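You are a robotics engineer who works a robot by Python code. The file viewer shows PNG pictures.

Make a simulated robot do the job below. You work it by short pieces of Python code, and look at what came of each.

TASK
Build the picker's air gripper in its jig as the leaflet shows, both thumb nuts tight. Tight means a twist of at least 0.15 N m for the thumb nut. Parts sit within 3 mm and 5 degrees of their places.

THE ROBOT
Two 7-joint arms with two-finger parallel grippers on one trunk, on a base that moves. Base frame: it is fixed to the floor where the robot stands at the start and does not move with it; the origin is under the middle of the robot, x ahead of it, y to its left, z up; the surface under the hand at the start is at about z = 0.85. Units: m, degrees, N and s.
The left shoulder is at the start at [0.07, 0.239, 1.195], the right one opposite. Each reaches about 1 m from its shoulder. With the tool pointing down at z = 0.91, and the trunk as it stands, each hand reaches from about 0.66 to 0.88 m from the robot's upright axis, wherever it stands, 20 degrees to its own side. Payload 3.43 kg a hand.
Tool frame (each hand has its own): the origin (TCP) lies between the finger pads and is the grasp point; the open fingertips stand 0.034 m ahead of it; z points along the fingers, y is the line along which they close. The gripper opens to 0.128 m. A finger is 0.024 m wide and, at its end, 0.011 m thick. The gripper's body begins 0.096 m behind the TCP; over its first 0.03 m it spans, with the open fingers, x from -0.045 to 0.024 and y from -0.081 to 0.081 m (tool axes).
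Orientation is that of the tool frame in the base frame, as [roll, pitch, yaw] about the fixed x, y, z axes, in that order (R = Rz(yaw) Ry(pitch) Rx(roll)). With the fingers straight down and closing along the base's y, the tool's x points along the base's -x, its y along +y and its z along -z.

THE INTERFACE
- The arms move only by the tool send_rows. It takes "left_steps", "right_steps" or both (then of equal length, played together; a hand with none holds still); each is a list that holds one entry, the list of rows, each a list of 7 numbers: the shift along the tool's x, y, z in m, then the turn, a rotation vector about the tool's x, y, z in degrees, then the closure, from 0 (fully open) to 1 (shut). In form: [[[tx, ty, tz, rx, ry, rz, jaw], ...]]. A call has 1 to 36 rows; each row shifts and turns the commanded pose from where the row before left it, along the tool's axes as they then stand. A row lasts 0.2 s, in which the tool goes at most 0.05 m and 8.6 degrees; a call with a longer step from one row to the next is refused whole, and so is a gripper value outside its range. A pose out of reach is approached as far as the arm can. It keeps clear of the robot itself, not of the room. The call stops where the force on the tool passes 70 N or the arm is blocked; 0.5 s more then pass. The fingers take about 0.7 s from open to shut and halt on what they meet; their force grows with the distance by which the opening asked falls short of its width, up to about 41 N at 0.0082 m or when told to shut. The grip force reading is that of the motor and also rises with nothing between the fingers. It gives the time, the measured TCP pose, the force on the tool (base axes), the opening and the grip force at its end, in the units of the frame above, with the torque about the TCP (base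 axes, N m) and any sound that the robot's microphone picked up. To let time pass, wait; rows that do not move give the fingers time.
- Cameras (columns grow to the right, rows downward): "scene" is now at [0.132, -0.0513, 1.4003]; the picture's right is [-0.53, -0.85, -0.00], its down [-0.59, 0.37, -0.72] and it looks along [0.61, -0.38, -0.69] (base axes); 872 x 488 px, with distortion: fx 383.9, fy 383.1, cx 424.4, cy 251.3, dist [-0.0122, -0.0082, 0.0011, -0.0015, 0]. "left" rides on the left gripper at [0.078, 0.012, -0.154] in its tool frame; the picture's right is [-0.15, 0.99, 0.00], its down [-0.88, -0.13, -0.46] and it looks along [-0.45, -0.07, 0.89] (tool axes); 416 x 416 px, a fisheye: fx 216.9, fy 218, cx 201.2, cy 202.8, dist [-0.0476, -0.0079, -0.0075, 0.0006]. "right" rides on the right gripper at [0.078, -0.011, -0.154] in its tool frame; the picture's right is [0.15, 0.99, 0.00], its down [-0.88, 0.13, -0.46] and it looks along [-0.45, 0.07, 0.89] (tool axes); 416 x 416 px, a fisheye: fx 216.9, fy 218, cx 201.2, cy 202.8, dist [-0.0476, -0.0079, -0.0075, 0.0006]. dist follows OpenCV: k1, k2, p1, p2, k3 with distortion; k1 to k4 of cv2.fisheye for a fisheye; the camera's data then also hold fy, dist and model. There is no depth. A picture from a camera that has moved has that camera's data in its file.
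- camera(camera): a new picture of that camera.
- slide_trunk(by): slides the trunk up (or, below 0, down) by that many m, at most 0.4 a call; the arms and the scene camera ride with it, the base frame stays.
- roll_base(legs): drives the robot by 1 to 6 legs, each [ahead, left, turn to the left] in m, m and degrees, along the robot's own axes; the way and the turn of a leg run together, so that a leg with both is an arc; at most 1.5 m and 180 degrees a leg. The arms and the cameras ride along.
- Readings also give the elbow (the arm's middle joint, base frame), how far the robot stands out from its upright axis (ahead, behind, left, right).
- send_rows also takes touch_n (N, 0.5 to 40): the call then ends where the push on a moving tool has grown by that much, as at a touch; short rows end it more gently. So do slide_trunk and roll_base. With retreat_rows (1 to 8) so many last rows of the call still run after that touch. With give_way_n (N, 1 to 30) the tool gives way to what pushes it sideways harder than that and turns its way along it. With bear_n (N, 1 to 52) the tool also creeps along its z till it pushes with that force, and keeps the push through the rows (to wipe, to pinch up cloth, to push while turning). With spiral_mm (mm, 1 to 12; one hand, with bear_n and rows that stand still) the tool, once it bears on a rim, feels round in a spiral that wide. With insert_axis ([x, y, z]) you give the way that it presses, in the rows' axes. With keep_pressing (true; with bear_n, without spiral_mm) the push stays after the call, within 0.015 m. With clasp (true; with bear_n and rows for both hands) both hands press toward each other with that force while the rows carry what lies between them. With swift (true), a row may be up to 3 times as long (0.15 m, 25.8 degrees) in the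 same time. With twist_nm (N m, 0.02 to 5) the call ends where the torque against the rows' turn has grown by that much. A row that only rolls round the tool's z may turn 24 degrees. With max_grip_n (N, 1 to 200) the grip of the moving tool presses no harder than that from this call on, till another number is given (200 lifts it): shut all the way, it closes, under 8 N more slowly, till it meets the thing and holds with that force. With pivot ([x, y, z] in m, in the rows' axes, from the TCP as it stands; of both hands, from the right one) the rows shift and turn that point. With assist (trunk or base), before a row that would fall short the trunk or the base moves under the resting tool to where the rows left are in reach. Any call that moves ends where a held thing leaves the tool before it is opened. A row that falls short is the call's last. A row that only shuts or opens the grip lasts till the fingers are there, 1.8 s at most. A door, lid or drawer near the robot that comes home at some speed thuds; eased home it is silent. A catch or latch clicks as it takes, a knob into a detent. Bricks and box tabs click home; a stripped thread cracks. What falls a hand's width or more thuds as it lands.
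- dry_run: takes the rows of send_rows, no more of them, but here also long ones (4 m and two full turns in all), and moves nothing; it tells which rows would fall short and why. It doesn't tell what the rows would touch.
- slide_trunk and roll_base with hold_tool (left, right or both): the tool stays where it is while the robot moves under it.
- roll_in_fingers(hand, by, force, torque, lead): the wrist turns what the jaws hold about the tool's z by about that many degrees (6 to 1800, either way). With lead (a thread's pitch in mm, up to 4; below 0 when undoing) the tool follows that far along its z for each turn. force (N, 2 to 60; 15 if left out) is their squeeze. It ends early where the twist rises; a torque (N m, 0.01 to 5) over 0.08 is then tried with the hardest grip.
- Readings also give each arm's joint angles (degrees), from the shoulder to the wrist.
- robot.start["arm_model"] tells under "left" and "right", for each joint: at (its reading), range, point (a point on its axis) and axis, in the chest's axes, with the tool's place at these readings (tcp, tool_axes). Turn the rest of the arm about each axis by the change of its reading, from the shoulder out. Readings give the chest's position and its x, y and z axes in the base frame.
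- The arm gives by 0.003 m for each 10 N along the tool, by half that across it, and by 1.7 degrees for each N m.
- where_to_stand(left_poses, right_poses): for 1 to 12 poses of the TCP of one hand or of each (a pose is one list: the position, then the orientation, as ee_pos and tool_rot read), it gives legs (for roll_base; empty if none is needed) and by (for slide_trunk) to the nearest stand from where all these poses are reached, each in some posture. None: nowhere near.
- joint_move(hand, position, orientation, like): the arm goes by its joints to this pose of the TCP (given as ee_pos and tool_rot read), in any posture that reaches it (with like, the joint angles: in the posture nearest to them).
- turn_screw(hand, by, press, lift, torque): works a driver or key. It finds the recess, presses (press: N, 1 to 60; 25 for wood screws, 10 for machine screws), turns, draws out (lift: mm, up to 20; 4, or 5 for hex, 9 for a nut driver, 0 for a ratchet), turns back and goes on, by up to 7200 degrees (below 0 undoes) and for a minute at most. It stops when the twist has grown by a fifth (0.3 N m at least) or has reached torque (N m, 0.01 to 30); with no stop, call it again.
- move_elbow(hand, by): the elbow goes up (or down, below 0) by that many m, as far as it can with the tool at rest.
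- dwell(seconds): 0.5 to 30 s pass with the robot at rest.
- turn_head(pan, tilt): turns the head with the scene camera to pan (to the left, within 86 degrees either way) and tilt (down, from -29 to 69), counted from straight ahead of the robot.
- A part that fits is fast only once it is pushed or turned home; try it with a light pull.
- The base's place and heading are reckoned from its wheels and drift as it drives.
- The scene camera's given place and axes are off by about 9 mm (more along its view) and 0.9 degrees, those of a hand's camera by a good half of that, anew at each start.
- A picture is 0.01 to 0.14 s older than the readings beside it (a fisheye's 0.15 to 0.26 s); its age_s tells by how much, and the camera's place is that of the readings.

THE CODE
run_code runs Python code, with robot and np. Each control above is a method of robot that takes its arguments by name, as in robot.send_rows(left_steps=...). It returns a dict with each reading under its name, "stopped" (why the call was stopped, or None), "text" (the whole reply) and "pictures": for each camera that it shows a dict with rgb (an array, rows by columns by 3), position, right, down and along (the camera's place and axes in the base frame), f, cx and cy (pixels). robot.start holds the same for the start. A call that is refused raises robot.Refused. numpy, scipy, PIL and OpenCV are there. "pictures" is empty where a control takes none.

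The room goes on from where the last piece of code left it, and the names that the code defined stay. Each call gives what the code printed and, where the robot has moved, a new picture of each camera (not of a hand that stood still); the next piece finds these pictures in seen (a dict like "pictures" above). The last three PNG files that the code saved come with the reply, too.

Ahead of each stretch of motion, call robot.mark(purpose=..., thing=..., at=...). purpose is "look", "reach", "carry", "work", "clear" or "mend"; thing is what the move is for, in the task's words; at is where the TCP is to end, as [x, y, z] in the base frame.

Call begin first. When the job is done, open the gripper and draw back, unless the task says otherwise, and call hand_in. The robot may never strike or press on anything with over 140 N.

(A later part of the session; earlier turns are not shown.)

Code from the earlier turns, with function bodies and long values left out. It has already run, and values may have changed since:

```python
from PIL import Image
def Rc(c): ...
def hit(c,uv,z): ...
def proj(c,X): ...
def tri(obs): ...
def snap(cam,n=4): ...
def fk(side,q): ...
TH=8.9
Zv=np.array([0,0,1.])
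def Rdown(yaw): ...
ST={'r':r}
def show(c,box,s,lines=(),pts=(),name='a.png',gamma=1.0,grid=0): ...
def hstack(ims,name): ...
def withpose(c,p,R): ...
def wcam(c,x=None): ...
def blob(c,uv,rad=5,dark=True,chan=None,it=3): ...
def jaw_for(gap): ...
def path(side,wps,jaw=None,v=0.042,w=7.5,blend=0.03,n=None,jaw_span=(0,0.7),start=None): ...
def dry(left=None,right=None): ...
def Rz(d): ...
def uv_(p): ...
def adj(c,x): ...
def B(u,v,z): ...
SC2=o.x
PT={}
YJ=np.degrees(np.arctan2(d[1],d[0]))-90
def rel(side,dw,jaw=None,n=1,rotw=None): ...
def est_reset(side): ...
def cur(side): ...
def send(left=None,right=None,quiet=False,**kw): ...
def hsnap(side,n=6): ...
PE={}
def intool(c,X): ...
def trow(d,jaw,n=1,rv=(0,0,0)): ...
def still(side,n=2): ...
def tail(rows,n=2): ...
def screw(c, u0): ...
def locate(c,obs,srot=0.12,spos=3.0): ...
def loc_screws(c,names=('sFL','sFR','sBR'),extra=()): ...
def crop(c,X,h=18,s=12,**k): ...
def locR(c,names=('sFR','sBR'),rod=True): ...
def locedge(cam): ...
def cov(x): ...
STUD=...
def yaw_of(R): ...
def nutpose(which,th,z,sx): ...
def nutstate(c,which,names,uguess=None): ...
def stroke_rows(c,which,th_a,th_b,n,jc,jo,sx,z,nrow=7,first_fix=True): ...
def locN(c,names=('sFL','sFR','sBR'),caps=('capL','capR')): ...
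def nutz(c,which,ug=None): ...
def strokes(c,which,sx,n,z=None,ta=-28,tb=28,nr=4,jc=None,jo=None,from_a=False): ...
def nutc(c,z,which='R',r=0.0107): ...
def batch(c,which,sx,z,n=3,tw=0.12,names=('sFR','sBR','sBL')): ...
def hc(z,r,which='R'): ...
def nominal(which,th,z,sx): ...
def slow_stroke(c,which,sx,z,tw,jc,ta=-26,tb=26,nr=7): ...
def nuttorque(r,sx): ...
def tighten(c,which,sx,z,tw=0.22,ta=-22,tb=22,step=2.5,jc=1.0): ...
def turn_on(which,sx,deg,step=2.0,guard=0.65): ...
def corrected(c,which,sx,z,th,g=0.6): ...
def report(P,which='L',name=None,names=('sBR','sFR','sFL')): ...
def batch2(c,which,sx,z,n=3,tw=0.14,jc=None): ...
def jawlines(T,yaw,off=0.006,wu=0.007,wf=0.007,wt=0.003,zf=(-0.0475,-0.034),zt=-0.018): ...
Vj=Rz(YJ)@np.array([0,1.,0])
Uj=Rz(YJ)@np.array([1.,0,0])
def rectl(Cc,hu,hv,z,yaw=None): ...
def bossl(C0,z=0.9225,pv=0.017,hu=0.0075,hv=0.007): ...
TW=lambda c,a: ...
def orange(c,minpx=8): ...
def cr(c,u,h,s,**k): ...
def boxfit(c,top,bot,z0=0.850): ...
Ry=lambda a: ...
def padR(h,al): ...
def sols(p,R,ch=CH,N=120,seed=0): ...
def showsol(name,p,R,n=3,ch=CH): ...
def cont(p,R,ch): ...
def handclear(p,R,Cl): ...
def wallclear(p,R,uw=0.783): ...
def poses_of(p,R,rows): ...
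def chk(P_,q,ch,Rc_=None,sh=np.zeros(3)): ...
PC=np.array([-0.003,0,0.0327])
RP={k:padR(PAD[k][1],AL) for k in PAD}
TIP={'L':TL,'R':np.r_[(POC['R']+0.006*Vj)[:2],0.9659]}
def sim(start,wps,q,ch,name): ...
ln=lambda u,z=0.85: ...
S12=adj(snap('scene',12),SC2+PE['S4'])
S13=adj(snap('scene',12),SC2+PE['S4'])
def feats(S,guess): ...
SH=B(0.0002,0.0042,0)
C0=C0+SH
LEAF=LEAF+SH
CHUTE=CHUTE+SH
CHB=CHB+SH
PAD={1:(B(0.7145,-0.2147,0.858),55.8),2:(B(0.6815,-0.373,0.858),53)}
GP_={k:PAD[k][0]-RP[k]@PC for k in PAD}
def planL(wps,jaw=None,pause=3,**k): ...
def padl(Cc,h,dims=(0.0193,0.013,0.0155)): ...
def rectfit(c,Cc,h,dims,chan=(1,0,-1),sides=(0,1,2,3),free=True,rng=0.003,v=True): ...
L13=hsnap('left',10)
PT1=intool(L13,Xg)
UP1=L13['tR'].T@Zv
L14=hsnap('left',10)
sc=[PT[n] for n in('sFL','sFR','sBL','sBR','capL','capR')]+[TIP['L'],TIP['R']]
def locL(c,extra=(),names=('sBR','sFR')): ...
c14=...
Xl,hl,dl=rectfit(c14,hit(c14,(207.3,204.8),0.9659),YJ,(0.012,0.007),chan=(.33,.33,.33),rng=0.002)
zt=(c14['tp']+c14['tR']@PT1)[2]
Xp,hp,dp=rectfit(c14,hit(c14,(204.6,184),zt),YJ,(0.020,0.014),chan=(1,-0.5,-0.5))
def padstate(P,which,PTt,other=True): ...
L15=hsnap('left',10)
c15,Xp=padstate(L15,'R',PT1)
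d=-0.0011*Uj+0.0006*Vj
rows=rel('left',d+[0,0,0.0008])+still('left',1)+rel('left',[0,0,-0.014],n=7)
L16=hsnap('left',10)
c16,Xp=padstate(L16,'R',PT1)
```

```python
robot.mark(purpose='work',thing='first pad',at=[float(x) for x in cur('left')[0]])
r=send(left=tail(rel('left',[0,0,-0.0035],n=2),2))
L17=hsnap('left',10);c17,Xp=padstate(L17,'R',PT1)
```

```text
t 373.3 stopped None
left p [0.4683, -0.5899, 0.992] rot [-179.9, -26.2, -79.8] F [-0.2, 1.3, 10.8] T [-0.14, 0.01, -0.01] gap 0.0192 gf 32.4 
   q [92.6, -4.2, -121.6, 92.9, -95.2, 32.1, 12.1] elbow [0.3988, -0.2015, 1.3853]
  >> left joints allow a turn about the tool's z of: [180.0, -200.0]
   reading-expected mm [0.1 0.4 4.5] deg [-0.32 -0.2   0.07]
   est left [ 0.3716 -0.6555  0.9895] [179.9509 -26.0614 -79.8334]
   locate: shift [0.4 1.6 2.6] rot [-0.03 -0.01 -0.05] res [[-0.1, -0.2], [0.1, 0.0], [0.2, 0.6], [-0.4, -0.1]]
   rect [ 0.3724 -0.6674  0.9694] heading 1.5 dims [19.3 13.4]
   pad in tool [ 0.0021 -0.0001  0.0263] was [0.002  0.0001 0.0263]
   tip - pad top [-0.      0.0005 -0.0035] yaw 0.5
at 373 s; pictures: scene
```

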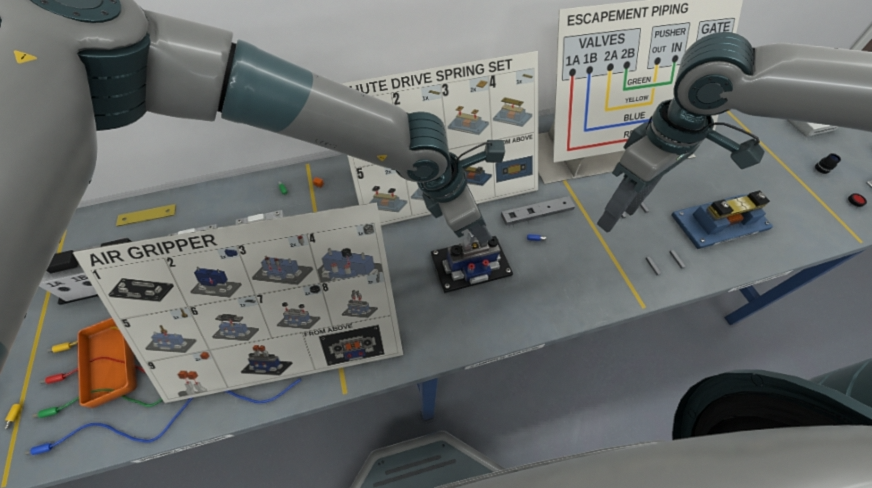

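```python
PAD[2]=(B(0.6805,-0.3725,0.858),53.6);RP[2]=padR(53.6,23);GP_[2]=PAD[2][0]-RP[2]@PC
p,R=cur('left')
robot.mark(purpose='clear',thing='first pad',at=[float(x) for x in p+[0,0,0.05]])
r=send(left=rel('left',[0,0,0.003])+trow([0,0,0],jaw_for(0.034),1),quiet=True);est_reset('left');p,R=cur('left')
robot.mark(purpose='reach',thing='second pad',at=[float(x) for x in GP_[2]])
h2=GP_[2]+B(-0.004,0.002,0.04)
rows,ok=planL([(p+B(0.005,0,0.06),R),(B(0.50,-0.52,1.11),Rdown(TH+105)@Ry(24)),(B(0.56,-0.37,1.07),RP[2]),(GP_[2]+B(-0.025,0.015,0.10),RP[2]),(h2,RP[2])],jaw_for(0.040),pause=3,v=0.042,w=7,blend=0.035)
P_=poses_of(*cur('left'),rows);print(np.round([handclear(a,b,LEAF) for a,b in P_],3));print(np.round([handclear(a,b,np.vstack([CHUTE,CHB])) for a,b in P_],3));print(handclear(GP_[2],RP[2],np.vstack([CHUTE,CHB])))
```

```text
reading-expected mm [ 0.6  0.4 -2.4] deg [ 0.4  -0.14 -0.1 ]
   est left [ 0.3717 -0.6554  0.9919] [179.99   -25.9623 -79.8758]
rows 21
  hand: leaf 0.043 chute 0.029 manifold 0.085 wall 0.062 | links: leaf 0.109 chute 0.140 ik err 0.0002 
  q end [  84.   13. -123.   57.  -79.   36.    8.] min [  84.   -4. -129.   57.  -92.   34.   -1.] max [ 106.   21. -116.   96.  -78.   42.   37.]
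every row is in reach
[0.059 0.07  0.064 0.052 0.043 0.048 0.062 0.062 0.061 0.062 0.065 0.073 0.081 0.099 0.119 0.14  0.145 0.145 0.145 0.145 0.145]
[0.155 0.166 0.16  0.143 0.127 0.11  0.094 0.079 0.066 0.057 0.067 0.074 0.061 0.049 0.062 0.042 0.029 0.029 0.029 0.029 0.029]
0.024489280997910125
at 375 s; pictures: scene, left
```

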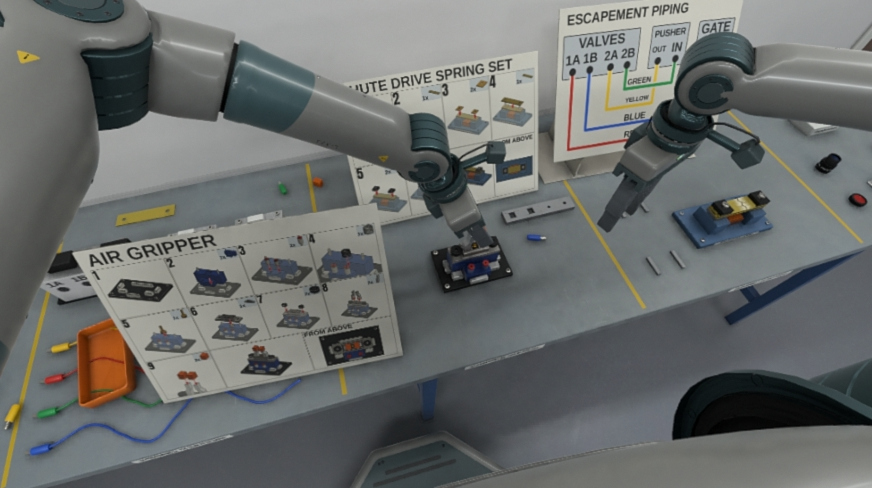

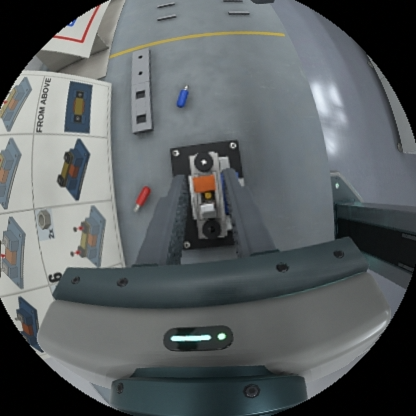

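```python
S12s=withpose(S12,np.array(S12['position'])+SH,Rc(S12))
X,res=tri([(S12s,(220.3,102.3)),(S13,(333.3,83.5))]);print(uv_(X),res,uv_(CHUTE[0]))
hstack([cr(S12s,(220,102),14,12,pts=[CHUTE[0]]),cr(S13,(333,83),14,12,pts=[CHUTE[0]]),show(L13,(320,40,416,200),3,name=None,grid=20,lines=[[CHUTE[0],B(0.52,-0.456,0.85)]])],'a.png')
```

```text
[ 0.6684 -0.4588  1.1121] [array([-0.1, -0.3]), array([0.1, 0.2])] [ 0.6702 -0.4558  1.115 ]
at 375 s; pictures: a.png
```

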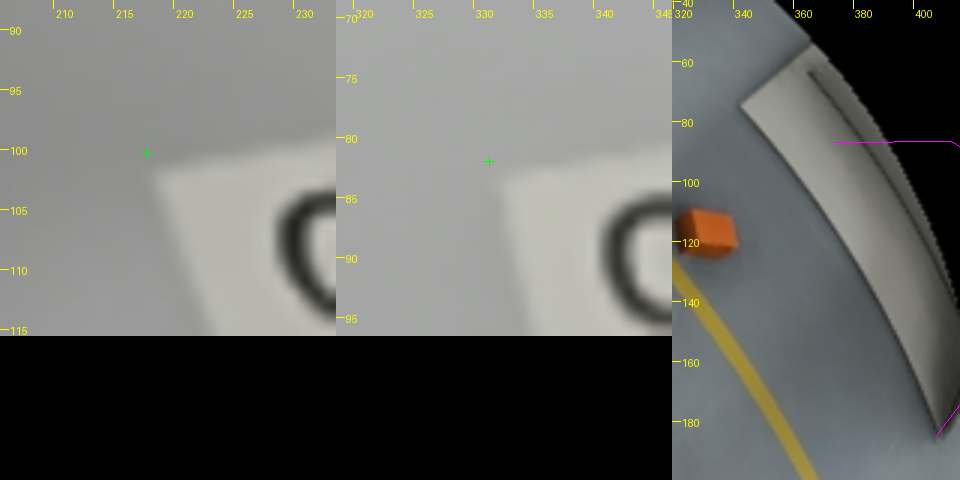

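```python
assert ok
r=send(left=rows)
L18=hsnap('left',10);print(orange(L18))
uo=min(orange(L18),key=lambda o:np.hypot(o[0]-205,o[1]-188))[:2]
X2,h2_,dm=rectfit(L18,hit(L18,uo,0.8657),TH+53.6,(0.0195,0.0137))
S15=adj(snap('scene',12),SC2+PE['S4'])
hstack([crop(L18,X2,h=32,s=9,gamma=0.9,lines=padl(X2-[0,0,0.0078],h2_)),crop(S15,C0+[0,0,0.02],h=32,s=9,gamma=0.8)],'a.png')
```

```text
t 379.2 stopped None
left p [0.7175, -0.256, 0.9276] rot [179.7, -23.4, -27.6] F [0.3, -0.8, 0.2] T [0.01, 0.0, -0.05] gap 0.0397 gf 0.1 
   q [83.1, 14.0, -119.6, 59.1, -83.6, 36.4, 10.5] elbow [0.3666, -0.0661, 1.3121]
  >> left joints allow a turn about the tool's z of: [180.0, -170.0]
   reading-expected mm [ 0.7  0.6 -1.5] deg [-0.51 -0.17 -0.24]
   est left [ 0.6688 -0.3643  0.9285] [179.8367 -23.2227 -27.5536]
[(np.float64(205.6), np.float64(182.4), 244)]
   rect [ 0.6801 -0.3725  0.8657] heading 52.6 dims [19.5 13.6]
at 379 s; pictures: scene, left, a.png
```

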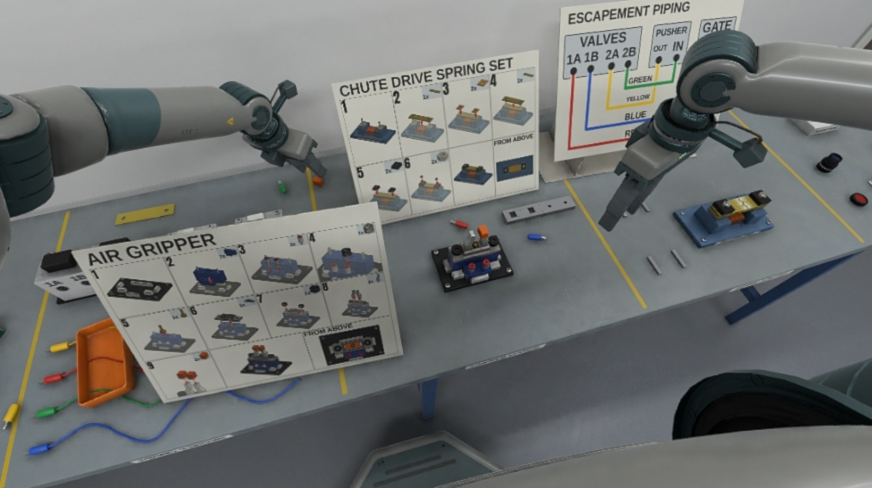

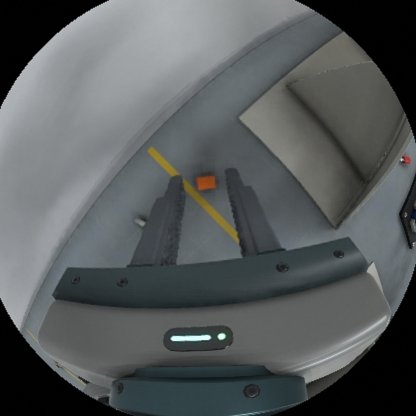

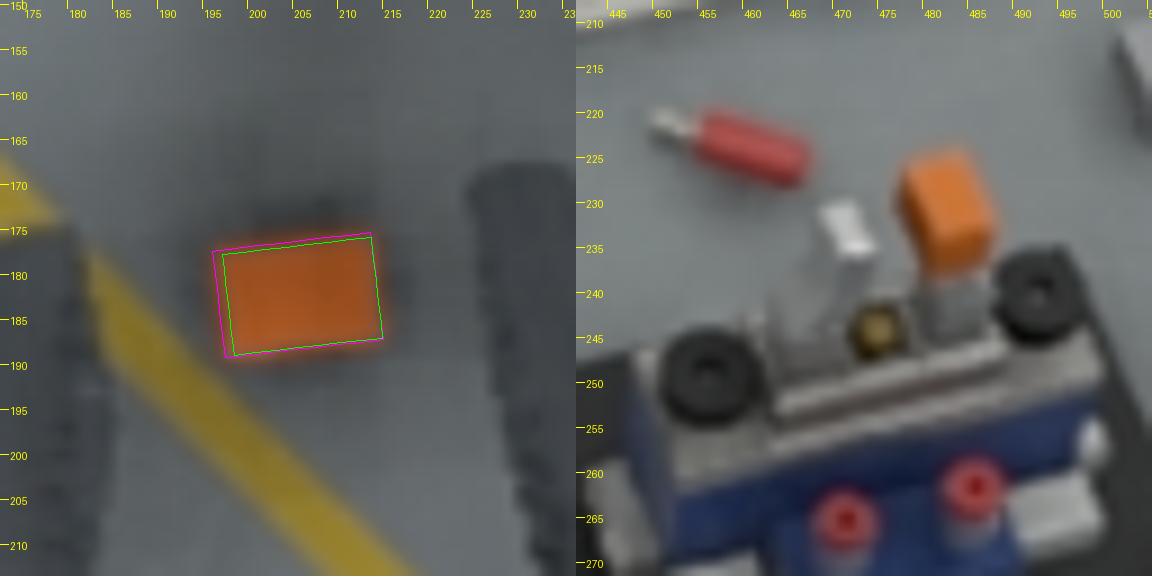

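```python
PC2=np.array([0.0005,0,0.0338]);R2g=padR(h2_-TH,23);Pc2=X2-[0,0,0.0078];g2=Pc2-R2g@PC2
p,R=cur('left')
rows=path('left',[(g2+[0,0,0.025],R2g),(g2,R2g)],jaw_for(0.028),v=0.015,jaw_span=(0.3,1.0))
rows+=trow([0,0,0],jaw_for(0.028),1)
chk(poses_of(p,R,rows),np.array(ST['r']['left_joint angles']),p-Rz(9.1)@fk('left',ST['r']['left_joint angles'])[0],Rz(9.1))
rows+=trow([0,0,0],jaw_for(0.012),3)
t=dry(left=rows);assert 'every row is in reach' in t,t
r=send(left=rows)
L19=hsnap('left',10)
uo=min(orange(L19),key=lambda o:np.hypot(o[0]-205,o[1]-182))[:2]
Xg,hg,dm=rectfit(L19,hit(L19,uo,0.8657),h2_,(0.020,0.014),chan=(1,-0.5,-0.5))
PT2=intool(L19,Xg);UP2=L19['tR'].T@Zv;print('pad top in tool',PT2,'rel heading',hg-h2_,UP2)
hstack([crop(L19,X2,h=32,s=9,gamma=0.9),crop(L19,X2,h=32,s=9,gamma=0.9,lines=padl(Xg-[0,0,0.0078],hg))],'a.png')
```

```text
hand: leaf 0.139 chute 0.025 manifold 0.053 wall 0.061 | links: leaf 0.120 chute 0.136 ik err 0.0001 
  q end [  79.   12. -118.   53.  -82.   36.    4.] min [  79.   12. -119.   53.  -83.   36.    4.] max [  82.   13. -118.   57.  -82.   37.    8.]
t 381.4 stopped None
left p [0.7185, -0.2572, 0.888] rot [180.0, -22.8, -28.4] F [0.9, 0.1, 0.7] T [0.04, 0.04, 0.02] gap 0.0191 gf 33.5 
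   q [78.4, 12.0, -118.4, 52.7, -82.6, 35.8, 5.4] elbow [0.3699, -0.0824, 1.2779]
  >> left joints allow a turn about the tool's z of: [170.0, -180.0]
   reading-expected mm [ 1.1 -0.6 -1.1] deg [0.09 0.13 0.11]
   est left [ 0.6697 -0.3644  0.8885] [179.9956 -22.9466 -28.507 ]
   rect [ 0.6804 -0.3725  0.8657] heading 53.3 dims [19.4 14. ]
pad top in tool [ 0.0036 -0.0001  0.0262] rel heading 0.7143492957271746 [ 0.3899  0.0001 -0.9209]
at 381 s; pictures: scene, left, a.png
```

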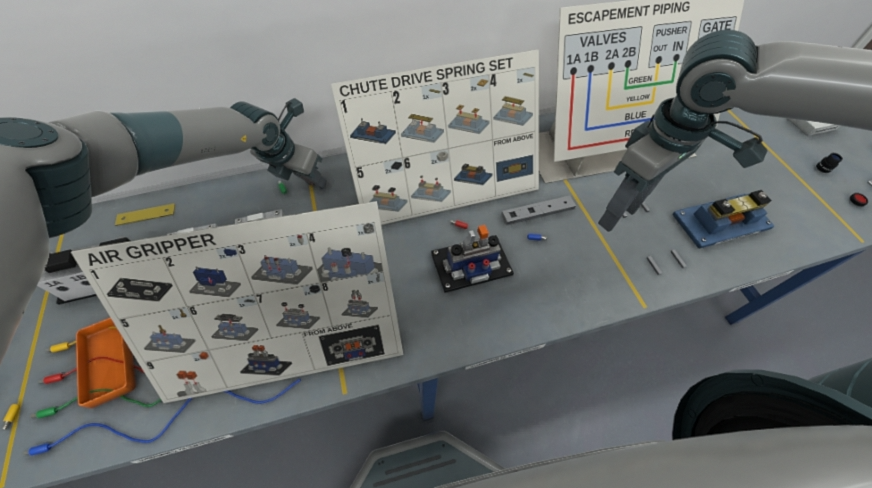

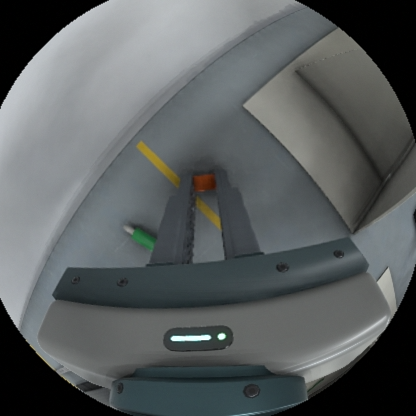

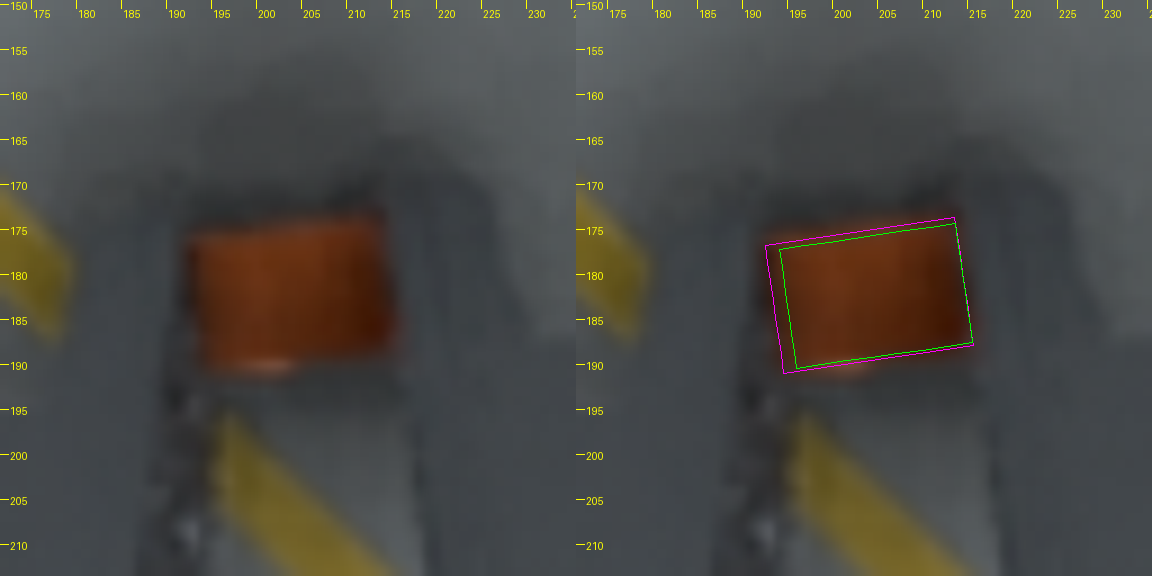

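```python
RPL2=Rdown(YJ+90)@Ry(23)
hvL=TIP['L']+[0,0,0.007+0.0157]-RPL2@PT2-0.0018*Vj
p,R=cur('left')
rows,ok=planL([(p+B(-0.003,0.002,0.04),R),(p+B(-0.025,0.015,0.10),R),(B(0.56,-0.37,1.07),R),(B(0.505,-0.52,1.11),Rdown(TH+105)@Ry(23)),(hvL+B(0.018,-0.006,0.055),RPL2),(hvL+[0,0,0.012],RPL2),(hvL,RPL2)],None,pause=5,v=0.042,w=7,blend=0.035)
P_=poses_of(*cur('left'),rows);cl=[handclear(a,b,LEAF) for a,b in P_];print(np.round(cl,3),handclear(hvL-[0,0,0.024],RPL2,LEAF))
assert ok and min(cl)>0.03
robot.mark(purpose='carry',thing='second pad',at=[float(x) for x in hvL-[0,0,0.019]])
r=send(left=rows)
L20=hsnap('left',10)
show(L20,(140,105,280,245),7,name='a.png',gamma=0.8,grid=10,pts=sc);
```

```text
rows 24
  hand: leaf 0.049 chute 0.028 manifold 0.064 wall 0.062 | links: leaf 0.101 chute 0.138 ik err 0.0002 
  q end [  94.   -2. -119.   96.  -92.   38.   10.] min [  80.   -2. -124.   55.  -95.   37.   -1.] max [ 103.   23. -114.   97.  -79.   46.   36.]
every row is in reach
[0.14  0.143 0.135 0.115 0.096 0.08  0.073 0.067 0.064 0.064 0.066 0.066 0.055 0.049 0.055 0.07  0.067 0.054 0.049 0.049 0.049 0.049 0.049 0.049] 0.03967089560804822
t 386.3 stopped None
left p [0.4644, -0.5688, 1.009] rot [179.9, -23.3, -80.1] F [0.6, 0.2, 0.9] T [0.01, -0.01, -0.03] gap 0.0191 gf 33.5 
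   q [93.7, -1.8, -119.2, 95.8, -93.9, 37.4, 10.7] elbow [0.3976, -0.1835, 1.3951]
  >> left joints allow a turn about the tool's z of: [180.0, -160.0]
   reading-expected mm [-0.5 -0.3 -2.1] deg [-0.33  0.1  -0.05]
   est left [ 0.3716 -0.6336  1.0108] [179.972  -23.0836 -80.1229]
at 386 s; pictures: scene, left, a.png
```

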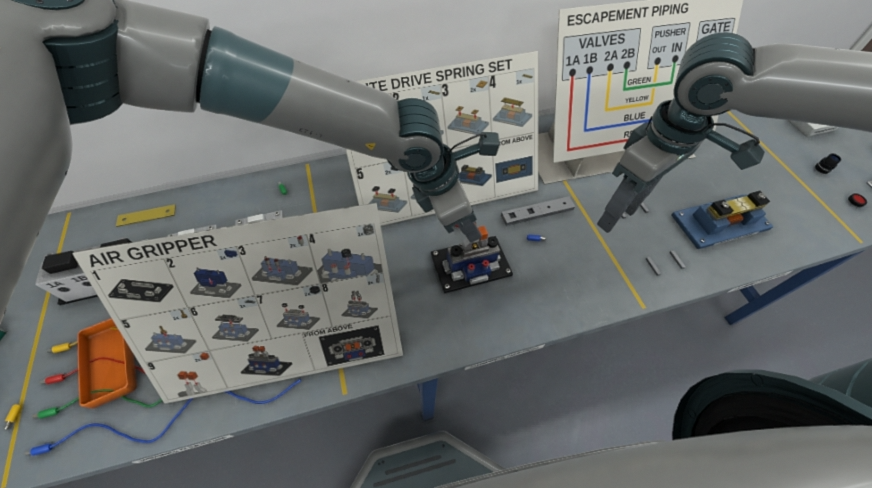

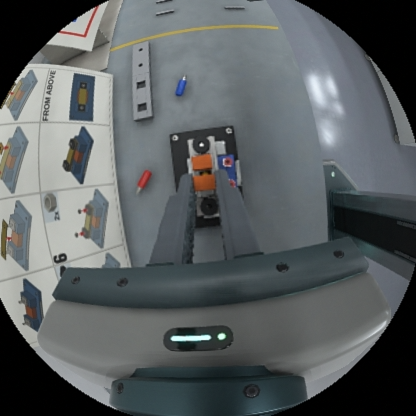

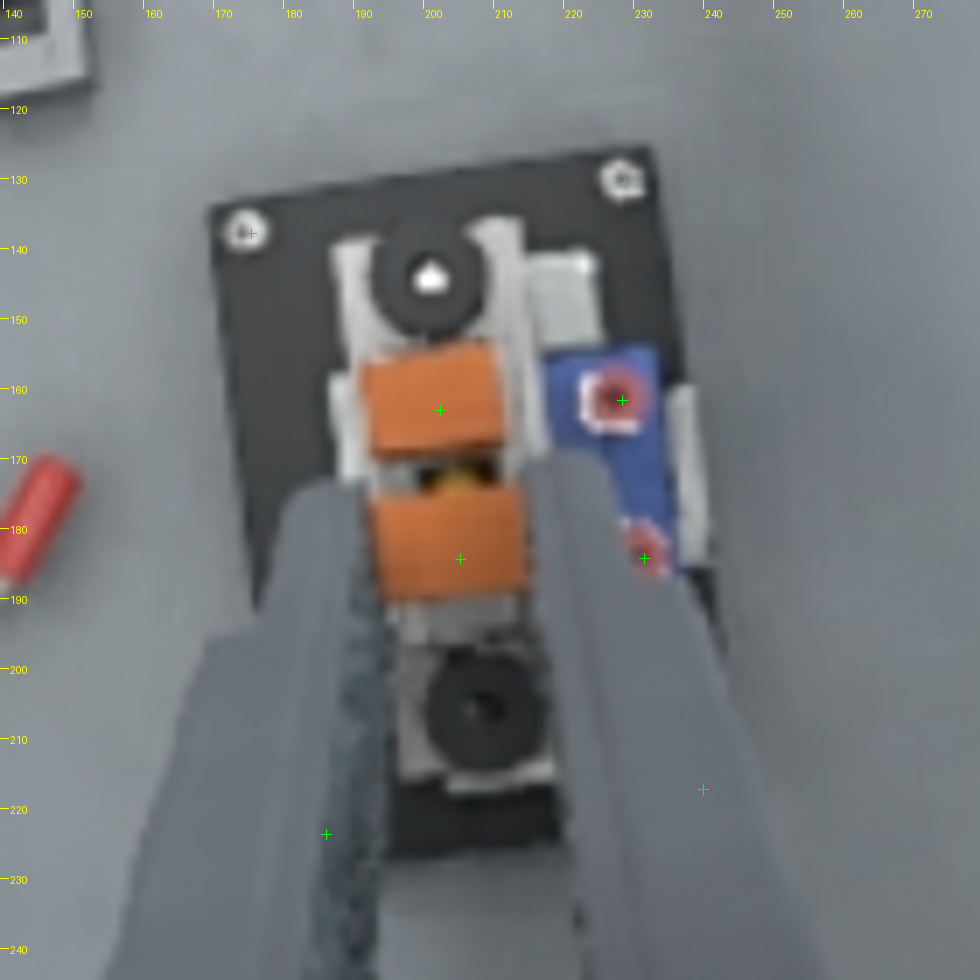

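```python
c20,Xp=padstate(L20,'L',PT2,other=False)
Xr,hr,dr=rectfit(c20,np.r_[TIP['R'][:2],0.9694],YJ,(0.0195,0.0137),chan=(1,-0.5,-0.5),rng=0.002);print('first pad - right tip',(Xr-TIP['R'])@Rz(YJ),hr-YJ)
print('left tip measured earlier - model',(Xl-TIP['L'])@Rz(YJ))
show(c20,(180,135,235,220),11,name='a.png',gamma=0.9,grid=5,lines=[(rectl(TIP['R'],0.006,0.0035,0.9659),(0,255,0)),(rectl(TIP['L'],0.006,0.0035,0.9659),(0,255,0)),hc(0.922,0.0105,'L'),hc(0.922,0.0105,'R')]);
```

```text
locate: shift [-0.7  0.8 -0.6] rot [-0.01  0.02 -0.01] res [[0.1, -0.0], [-0.0, -0.0], [-0.2, 0.3]]
   rect [ 0.3713 -0.6467  0.9875] heading -0.3 dims [19.4 13.9]
   pad in tool [ 0.0039 -0.0002  0.0264] was [ 0.0036 -0.0001  0.0262]
   tip - pad top [ 0.0007  0.0015 -0.0216] yaw -1.2
   rect [ 0.3724 -0.6672  0.9694] heading 2.5 dims [19.5 13.9]
first pad - right tip [ 0.0001 -0.0003  0.0035] 1.496951720386086
left tip measured earlier - model [-0.0001  0.0003  0.    ]
at 386 s; pictures: a.png
```

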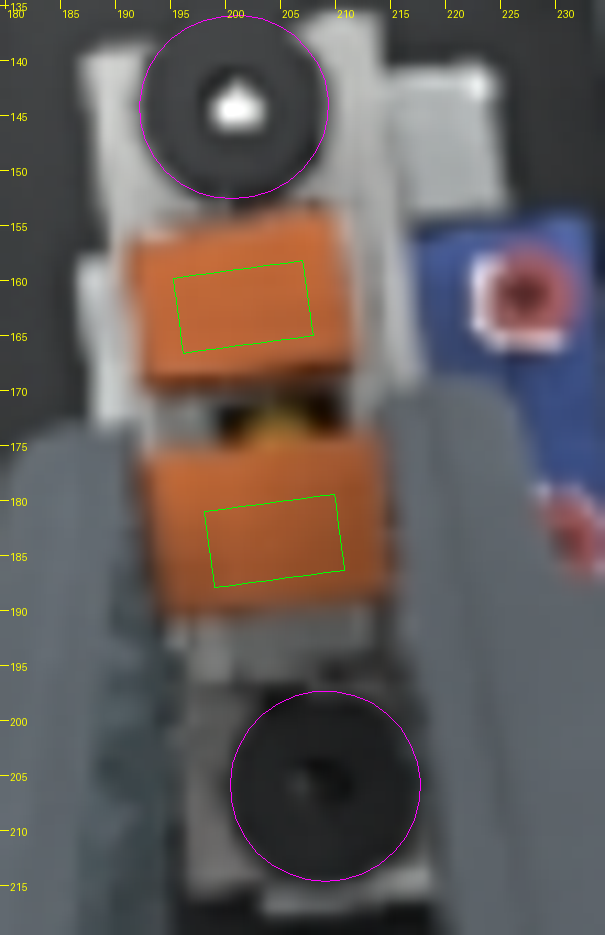

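```python
d=0.0005*Uj+0.0013*Vj
rows=rel('left',d+[0,0,-0.002])+rel('left',[0,0,-0.0015])+rel('left',[0,0,-0.016],n=8)
r=send(left=rows,touch_n=5)
L21=hsnap('left',10);c21,Xp=padstate(L21,'L',PT2,other=False)
show(c21,(180,135,235,220),11,name='a.png',gamma=0.9,grid=5,lines=[(rectl(TIP['R'],0.006,0.0035,0.9659),(0,255,0)),(rectl(TIP['L'],0.006,0.0035,0.9659),(0,255,0))]);
```

```text
t 388.3 stopped stopped in row 7 (left hand): the force on the tool changed by as much as was asked; the commanded pose now lies on the row's line, as far along as the tool got
left p [0.4659, -0.567, 1.0009] rot [179.8, -23.4, -80.1] F [0.3, -0.6, 0.1] T [0.0, 0.02, 0.0] gap 0.0191 gf 33.1 
   q [92.9, -1.5, -119.5, 95.4, -94.5, 37.0, 10.3] elbow [0.3996, -0.1826, 1.3854]
  >> left joints allow a turn about the tool's z of: [180.0, -200.0]
  >> stopped in row 7 (left hand): the force on the tool changed by as much as was asked; the commanded pose now lies on the row's line, as far along as the tool got
   est left [ 0.3725 -0.6322  1.001 ] [179.7915 -23.4538 -80.1126]
   locate: shift [-0.2  1.8  0.5] rot [-0.    0.01  0.  ] res [[-0.0, 0.0], [0.0, -0.0], [-0.1, 0.2]]
   rect [ 0.3727 -0.6443  0.9789] heading -0.5 dims [19.4 13.8]
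   pad in tool [ 0.0038 -0.0002  0.0263] was [ 0.0036 -0.0001  0.0262]
   tip - pad top [-0.0007 -0.0009 -0.013 ] yaw -1.5
at 388 s; pictures: scene, left, a.png
```

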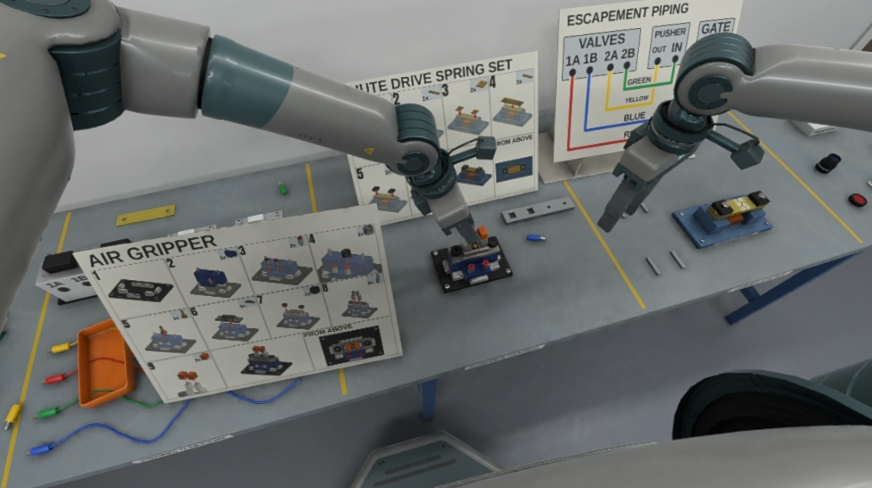

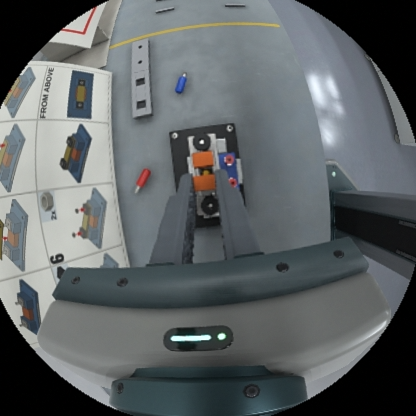

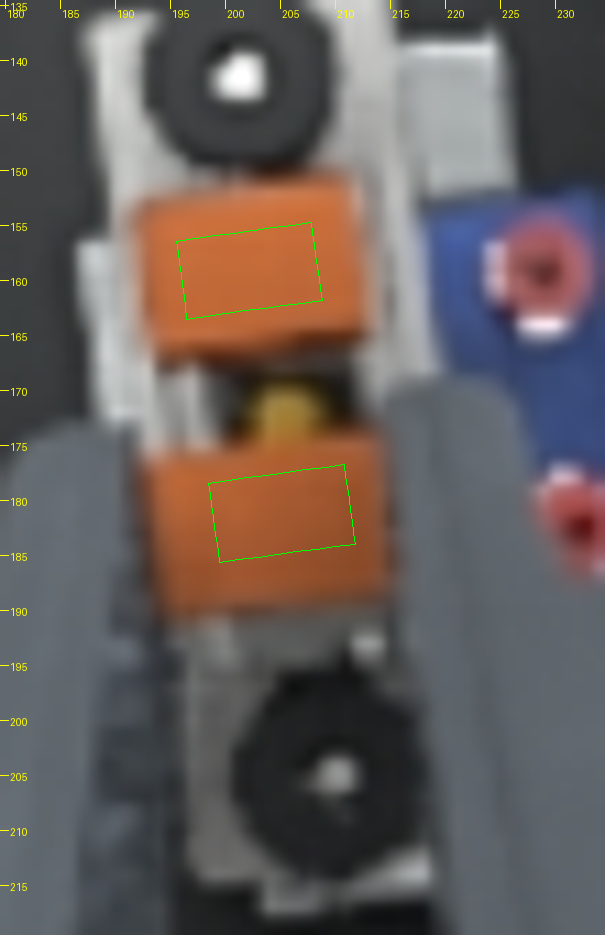

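```python
robot.mark(purpose='work',thing='second pad',at=[float(x) for x in cur('left')[0]-[0,0,0.01]])
d=-0.0005*Uj-0.0006*Vj
rows=rel('left',d+[0,0,0.0003])+rel('left',[0,0,-0.0135],n=7)+still('left',2)
r=send(left=rows,touch_n=10)
L22=hsnap('left',10);c22,Xp=padstate(L22,'L',PT2,other=False)
show(c22,(180,130,235,220),11,name='a.png',gamma=0.9,grid=5,lines=[(rectl(TIP['R'],0.006,0.0035,0.9659),(0,255,0)),(rectl(TIP['L'],0.006,0.0035,0.9659),(0,255,0))]);
```

```text
t 390.4 stopped None
left p [0.4658, -0.5674, 0.9915] rot [-180.0, -23.2, -80.1] F [-0.4, -0.1, 6.0] T [-0.02, 0.0, 0.02] gap 0.0191 gf 33.6 
   q [91.8, -2.0, -120.0, 94.4, -95.2, 37.0, 10.2] elbow [0.3991, -0.1867, 1.3818]
  >> left joints allow a turn about the tool's z of: [180.0, -170.0]
  >> heard: snap
   reading-expected mm [ 0.6 -0.1  3.2] deg [ 0.25 -0.17 -0.01]
   est left [ 0.3723 -0.6328  0.9894] [179.8845 -23.3303 -80.1553]
   locate: shift [-0.7  1.8 -0. ] rot [-0.01 -0.01  0.01] res [[-0.0, -0.0], [-0.0, -0.0], [0.2, 0.2]]
   rect [ 0.372  -0.645   0.9667] heading -0.8 dims [19.4 13.7]
   pad in tool [ 0.0038 -0.0002  0.0263] was [ 0.0036 -0.0001  0.0262]
   tip - pad top [-0.0001 -0.0003 -0.0008] yaw -1.8
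at 390 s; pictures: scene, left, a.png
```

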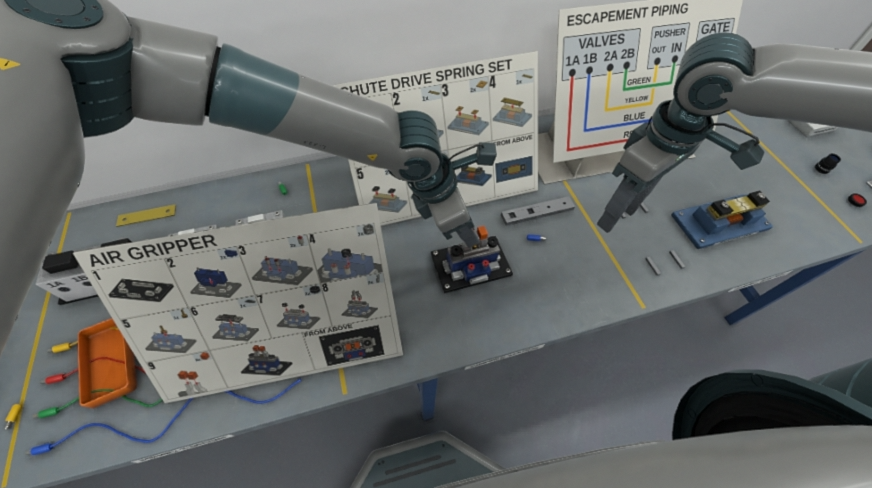

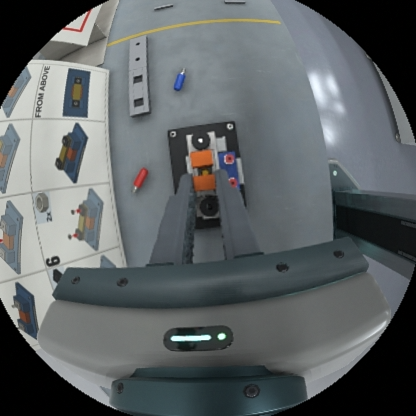

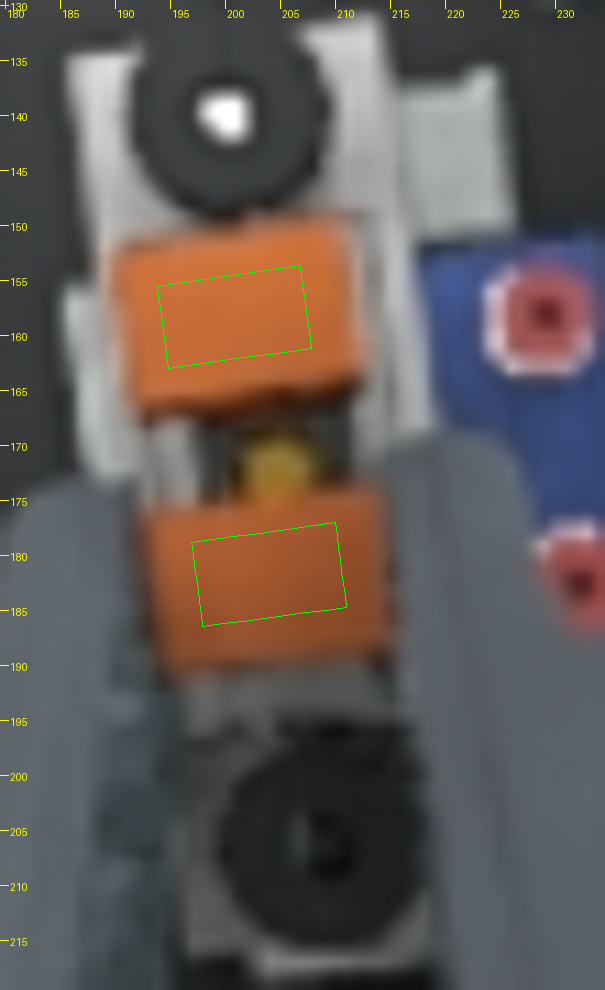

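```python
p,R=cur('left');end=p+B(0.012,-0.012,0.14)
robot.mark(purpose='clear',thing='second pad',at=[float(x) for x in end])
r=send(left=rel('left',[0,0,0.002])+trow([0,0,0],jaw_for(0.036),1),quiet=True);est_reset('left');p,R=cur('left')
rows,ok=planL([(p+[0,0,0.05],R),(end,R)],jaw_for(0.11),pause=3,v=0.035,blend=0.02,jaw_span=(0.25,1.0))
assert ok
r=send(left=rows)
L23=hsnap('left',16);S16=adj(snap('scene',16),SC2+PE['S4']);R62=hsnap('right',16)
hstack([crop(L23,C0,h=42,s=8,gamma=0.9),crop(S16,C0+[0,0,0.0],h=48,s=7,gamma=0.85)],'a.png')
hstack([show(S16,(225,325,400,395),5,name=None),crop(R62,C0+[0,0,0.01],h=35,s=7,gamma=0.85)],'b.png')
```

```text
reading-expected mm [ 0.8  0.2 -1.4] deg [ 0.2  -0.12 -0.01]
   est left [ 0.3726 -0.6327  0.9909] [179.9273 -23.2638 -80.1756]
rows 9
  hand: leaf 0.045 chute 0.153 manifold 0.287 wall 0.314 | links: leaf 0.096 chute 0.288 ik err 0.0000 
  q end [ 103.   -0. -110.   96.  -80.   46.    3.] min [  93.   -2. -119.   95.  -93.   38.    3.] max [ 103.   -0. -110.   97.  -80.   46.    9.]
every row is in reach
t 393.3 stopped None
left p [0.4784, -0.5795, 1.1298] rot [179.9, -22.9, -80.1] F [0.5, 0.3, -1.0] T [-0.01, -0.02, -0.03] gap 0.11 gf 0.1 
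   q [103.2, 0.0, -109.5, 96.8, -80.5, 46.5, 4.7] elbow [0.3909, -0.1749, 1.4608]
  >> left joints allow a turn about the tool's z of: [170.0, -220.0]
   reading-expected mm [-1.1 -1.   0.5] deg [0.18 0.07 0.07]
   est left [ 0.3838 -0.6453  1.1297] [179.9762 -23.0434 -80.1679]
at 393 s; pictures: scene, left, a.png, b.png
```

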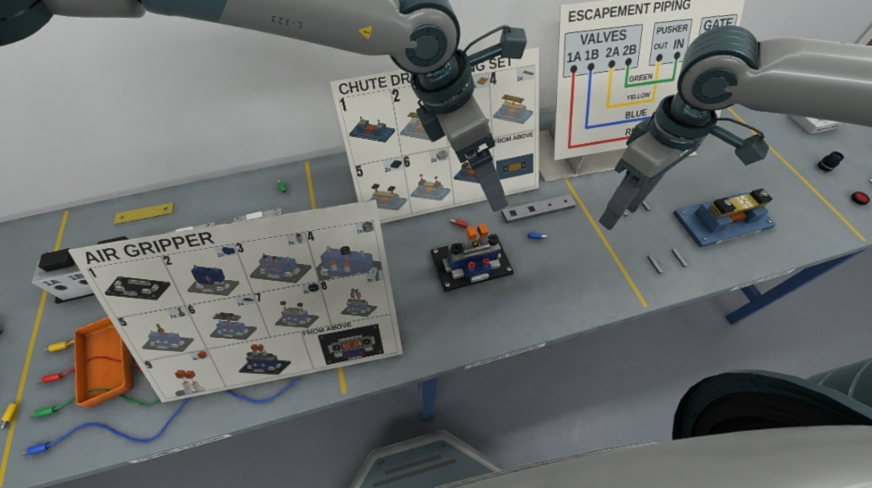

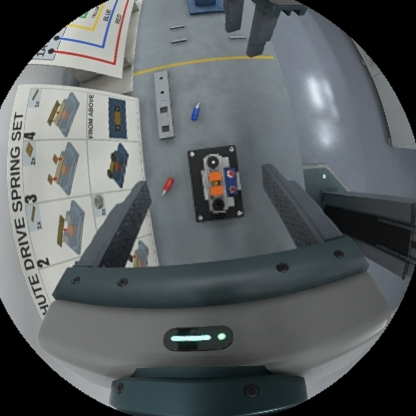

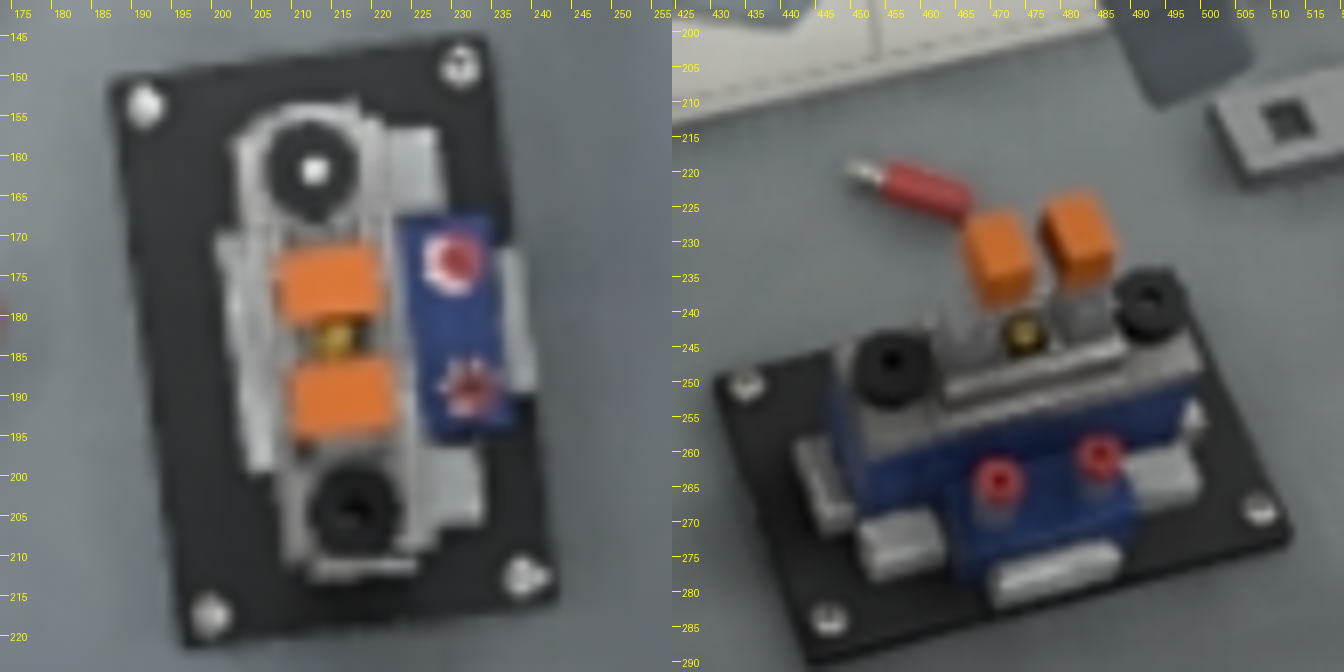

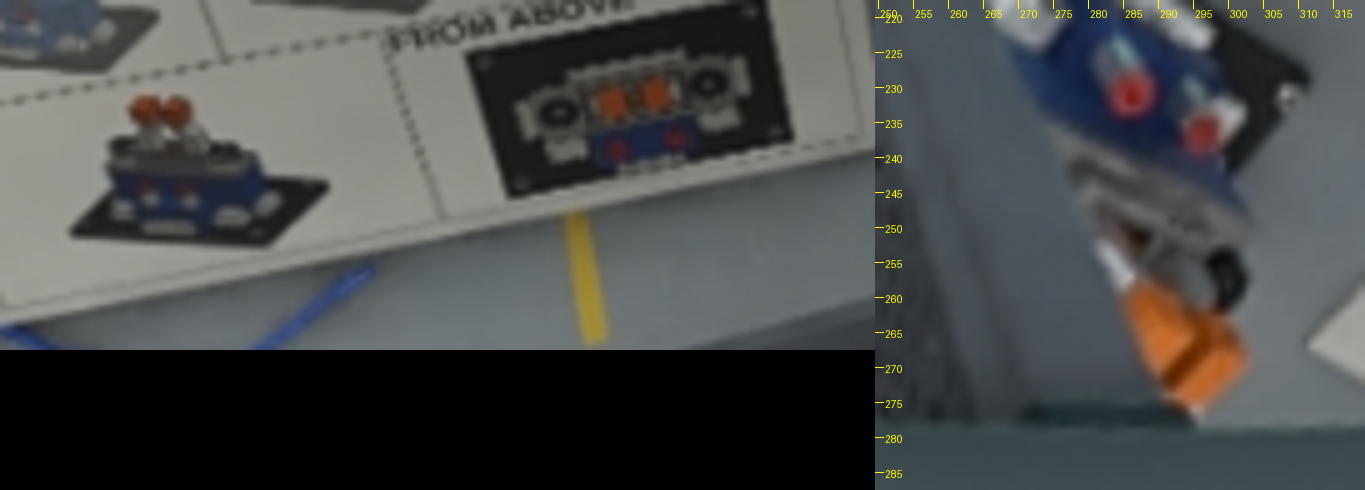

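```python
c23=loc_screws(L23,('sFL','sFR','sBL','sBR'))
for k in'LR':
    X,h,dm=rectfit(c23,np.r_[TIP[k][:2],0.9692],YJ,(0.0195,0.0137),chan=(1,-0.5,-0.5),rng=0.003,v=False);print('pad',k,'from the middle, mm',np.round((X-C0)@Rz(YJ)*1000,1)[:2],'yaw %.1f'%(h-YJ),np.round(dm*1000,1))
f=feats(S16,np.array([0,0]));du=np.mean([f[n]-proj(S16,PT[n]) for n in('capL','capR','sFL','sFR')],0);print(du)
Sg=dict(S16);Sg['cx']=S16['cx']+du[0];Sg['cy']=S16['cy']+du[1]
ls=padl(np.r_[TIP['L'][:2],0.9614],YJ,(0.0195,0.0137,0.0157))+padl(np.r_[TIP['R'][:2],0.9614],YJ,(0.0195,0.0137,0.0157))+[hc(0.922,0.0105,'L'),hc(0.922,0.0105,'R')]
crop(Sg,C0+[0,0,0.02],h=30,s=14,gamma=0.8,lines=ls).save('a.png')
import cv2
a=np.asarray(S13['rgb']);b=np.asarray(S16['rgb'])
M=np.eye(2,3,dtype=np.float32);mask=np.zeros(a.shape[:2],np.uint8);mask[215:440,:]=255;mask[215:300,425:520]=0
_,M=cv2.findTransformECC(a.mean(2).astype(np.float32),b.mean(2).astype(np.float32),M,cv2.MOTION_AFFINE,(3,100,1e-6),mask,5)
bw=cv2.warpAffine(b,M,(872,488),flags=cv2.INTER_LINEAR+cv2.WARP_INVERSE_MAP)
Image.fromarray(np.clip(np.abs(bw.astype(float)-a)*3,0,255).astype(np.uint8)).save('b.png')
```

```text
locate: shift [-0.8  1.5  0.9] rot [ 0.01  0.01 -0.  ] res [[0.1, -0.0], [0.0, 0.0], [-0.1, -0.0], [-0.0, 0.0]]
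pad L from the middle, mm [ 0.3 11.2] yaw -0.5 [19.8 13.7]
pad R from the middle, mm [ -0.1 -10.9] yaw -0.7 [19.6 13.6]
[ 0.7953 -0.3114]
at 393 s; pictures: a.png, b.png
```

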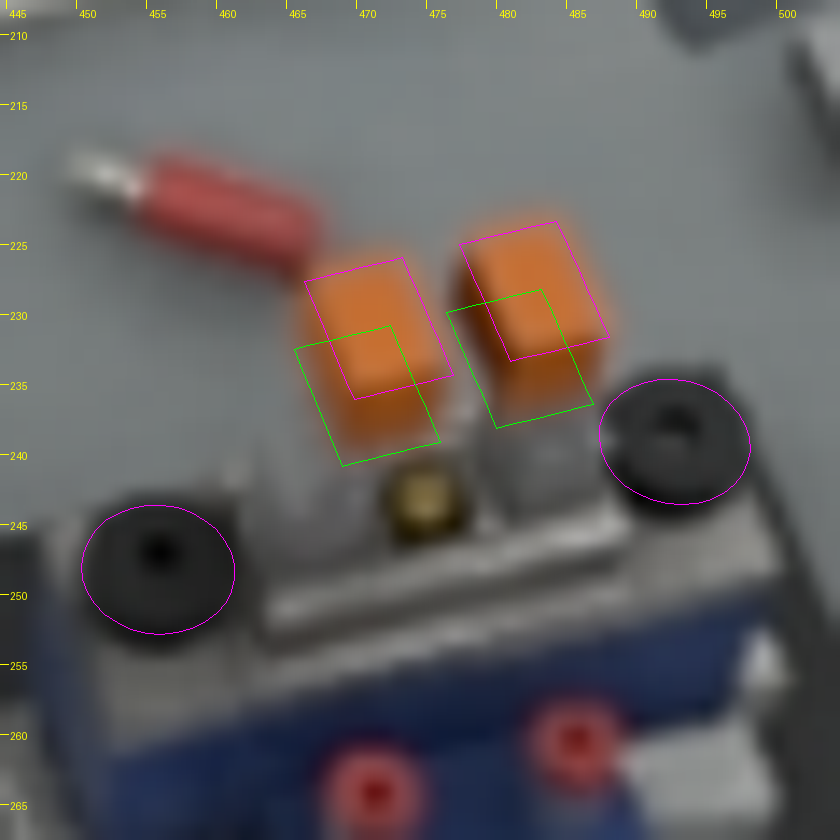

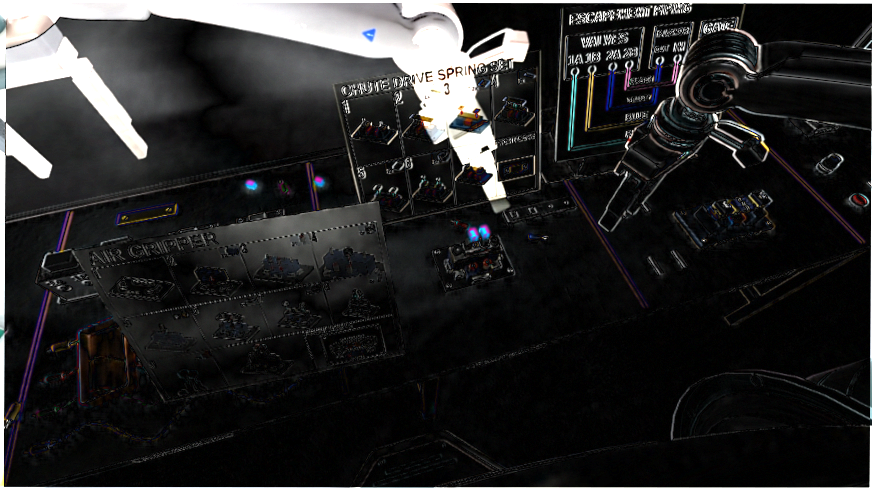

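Request:
hand_in()

```text
Handed in.
```

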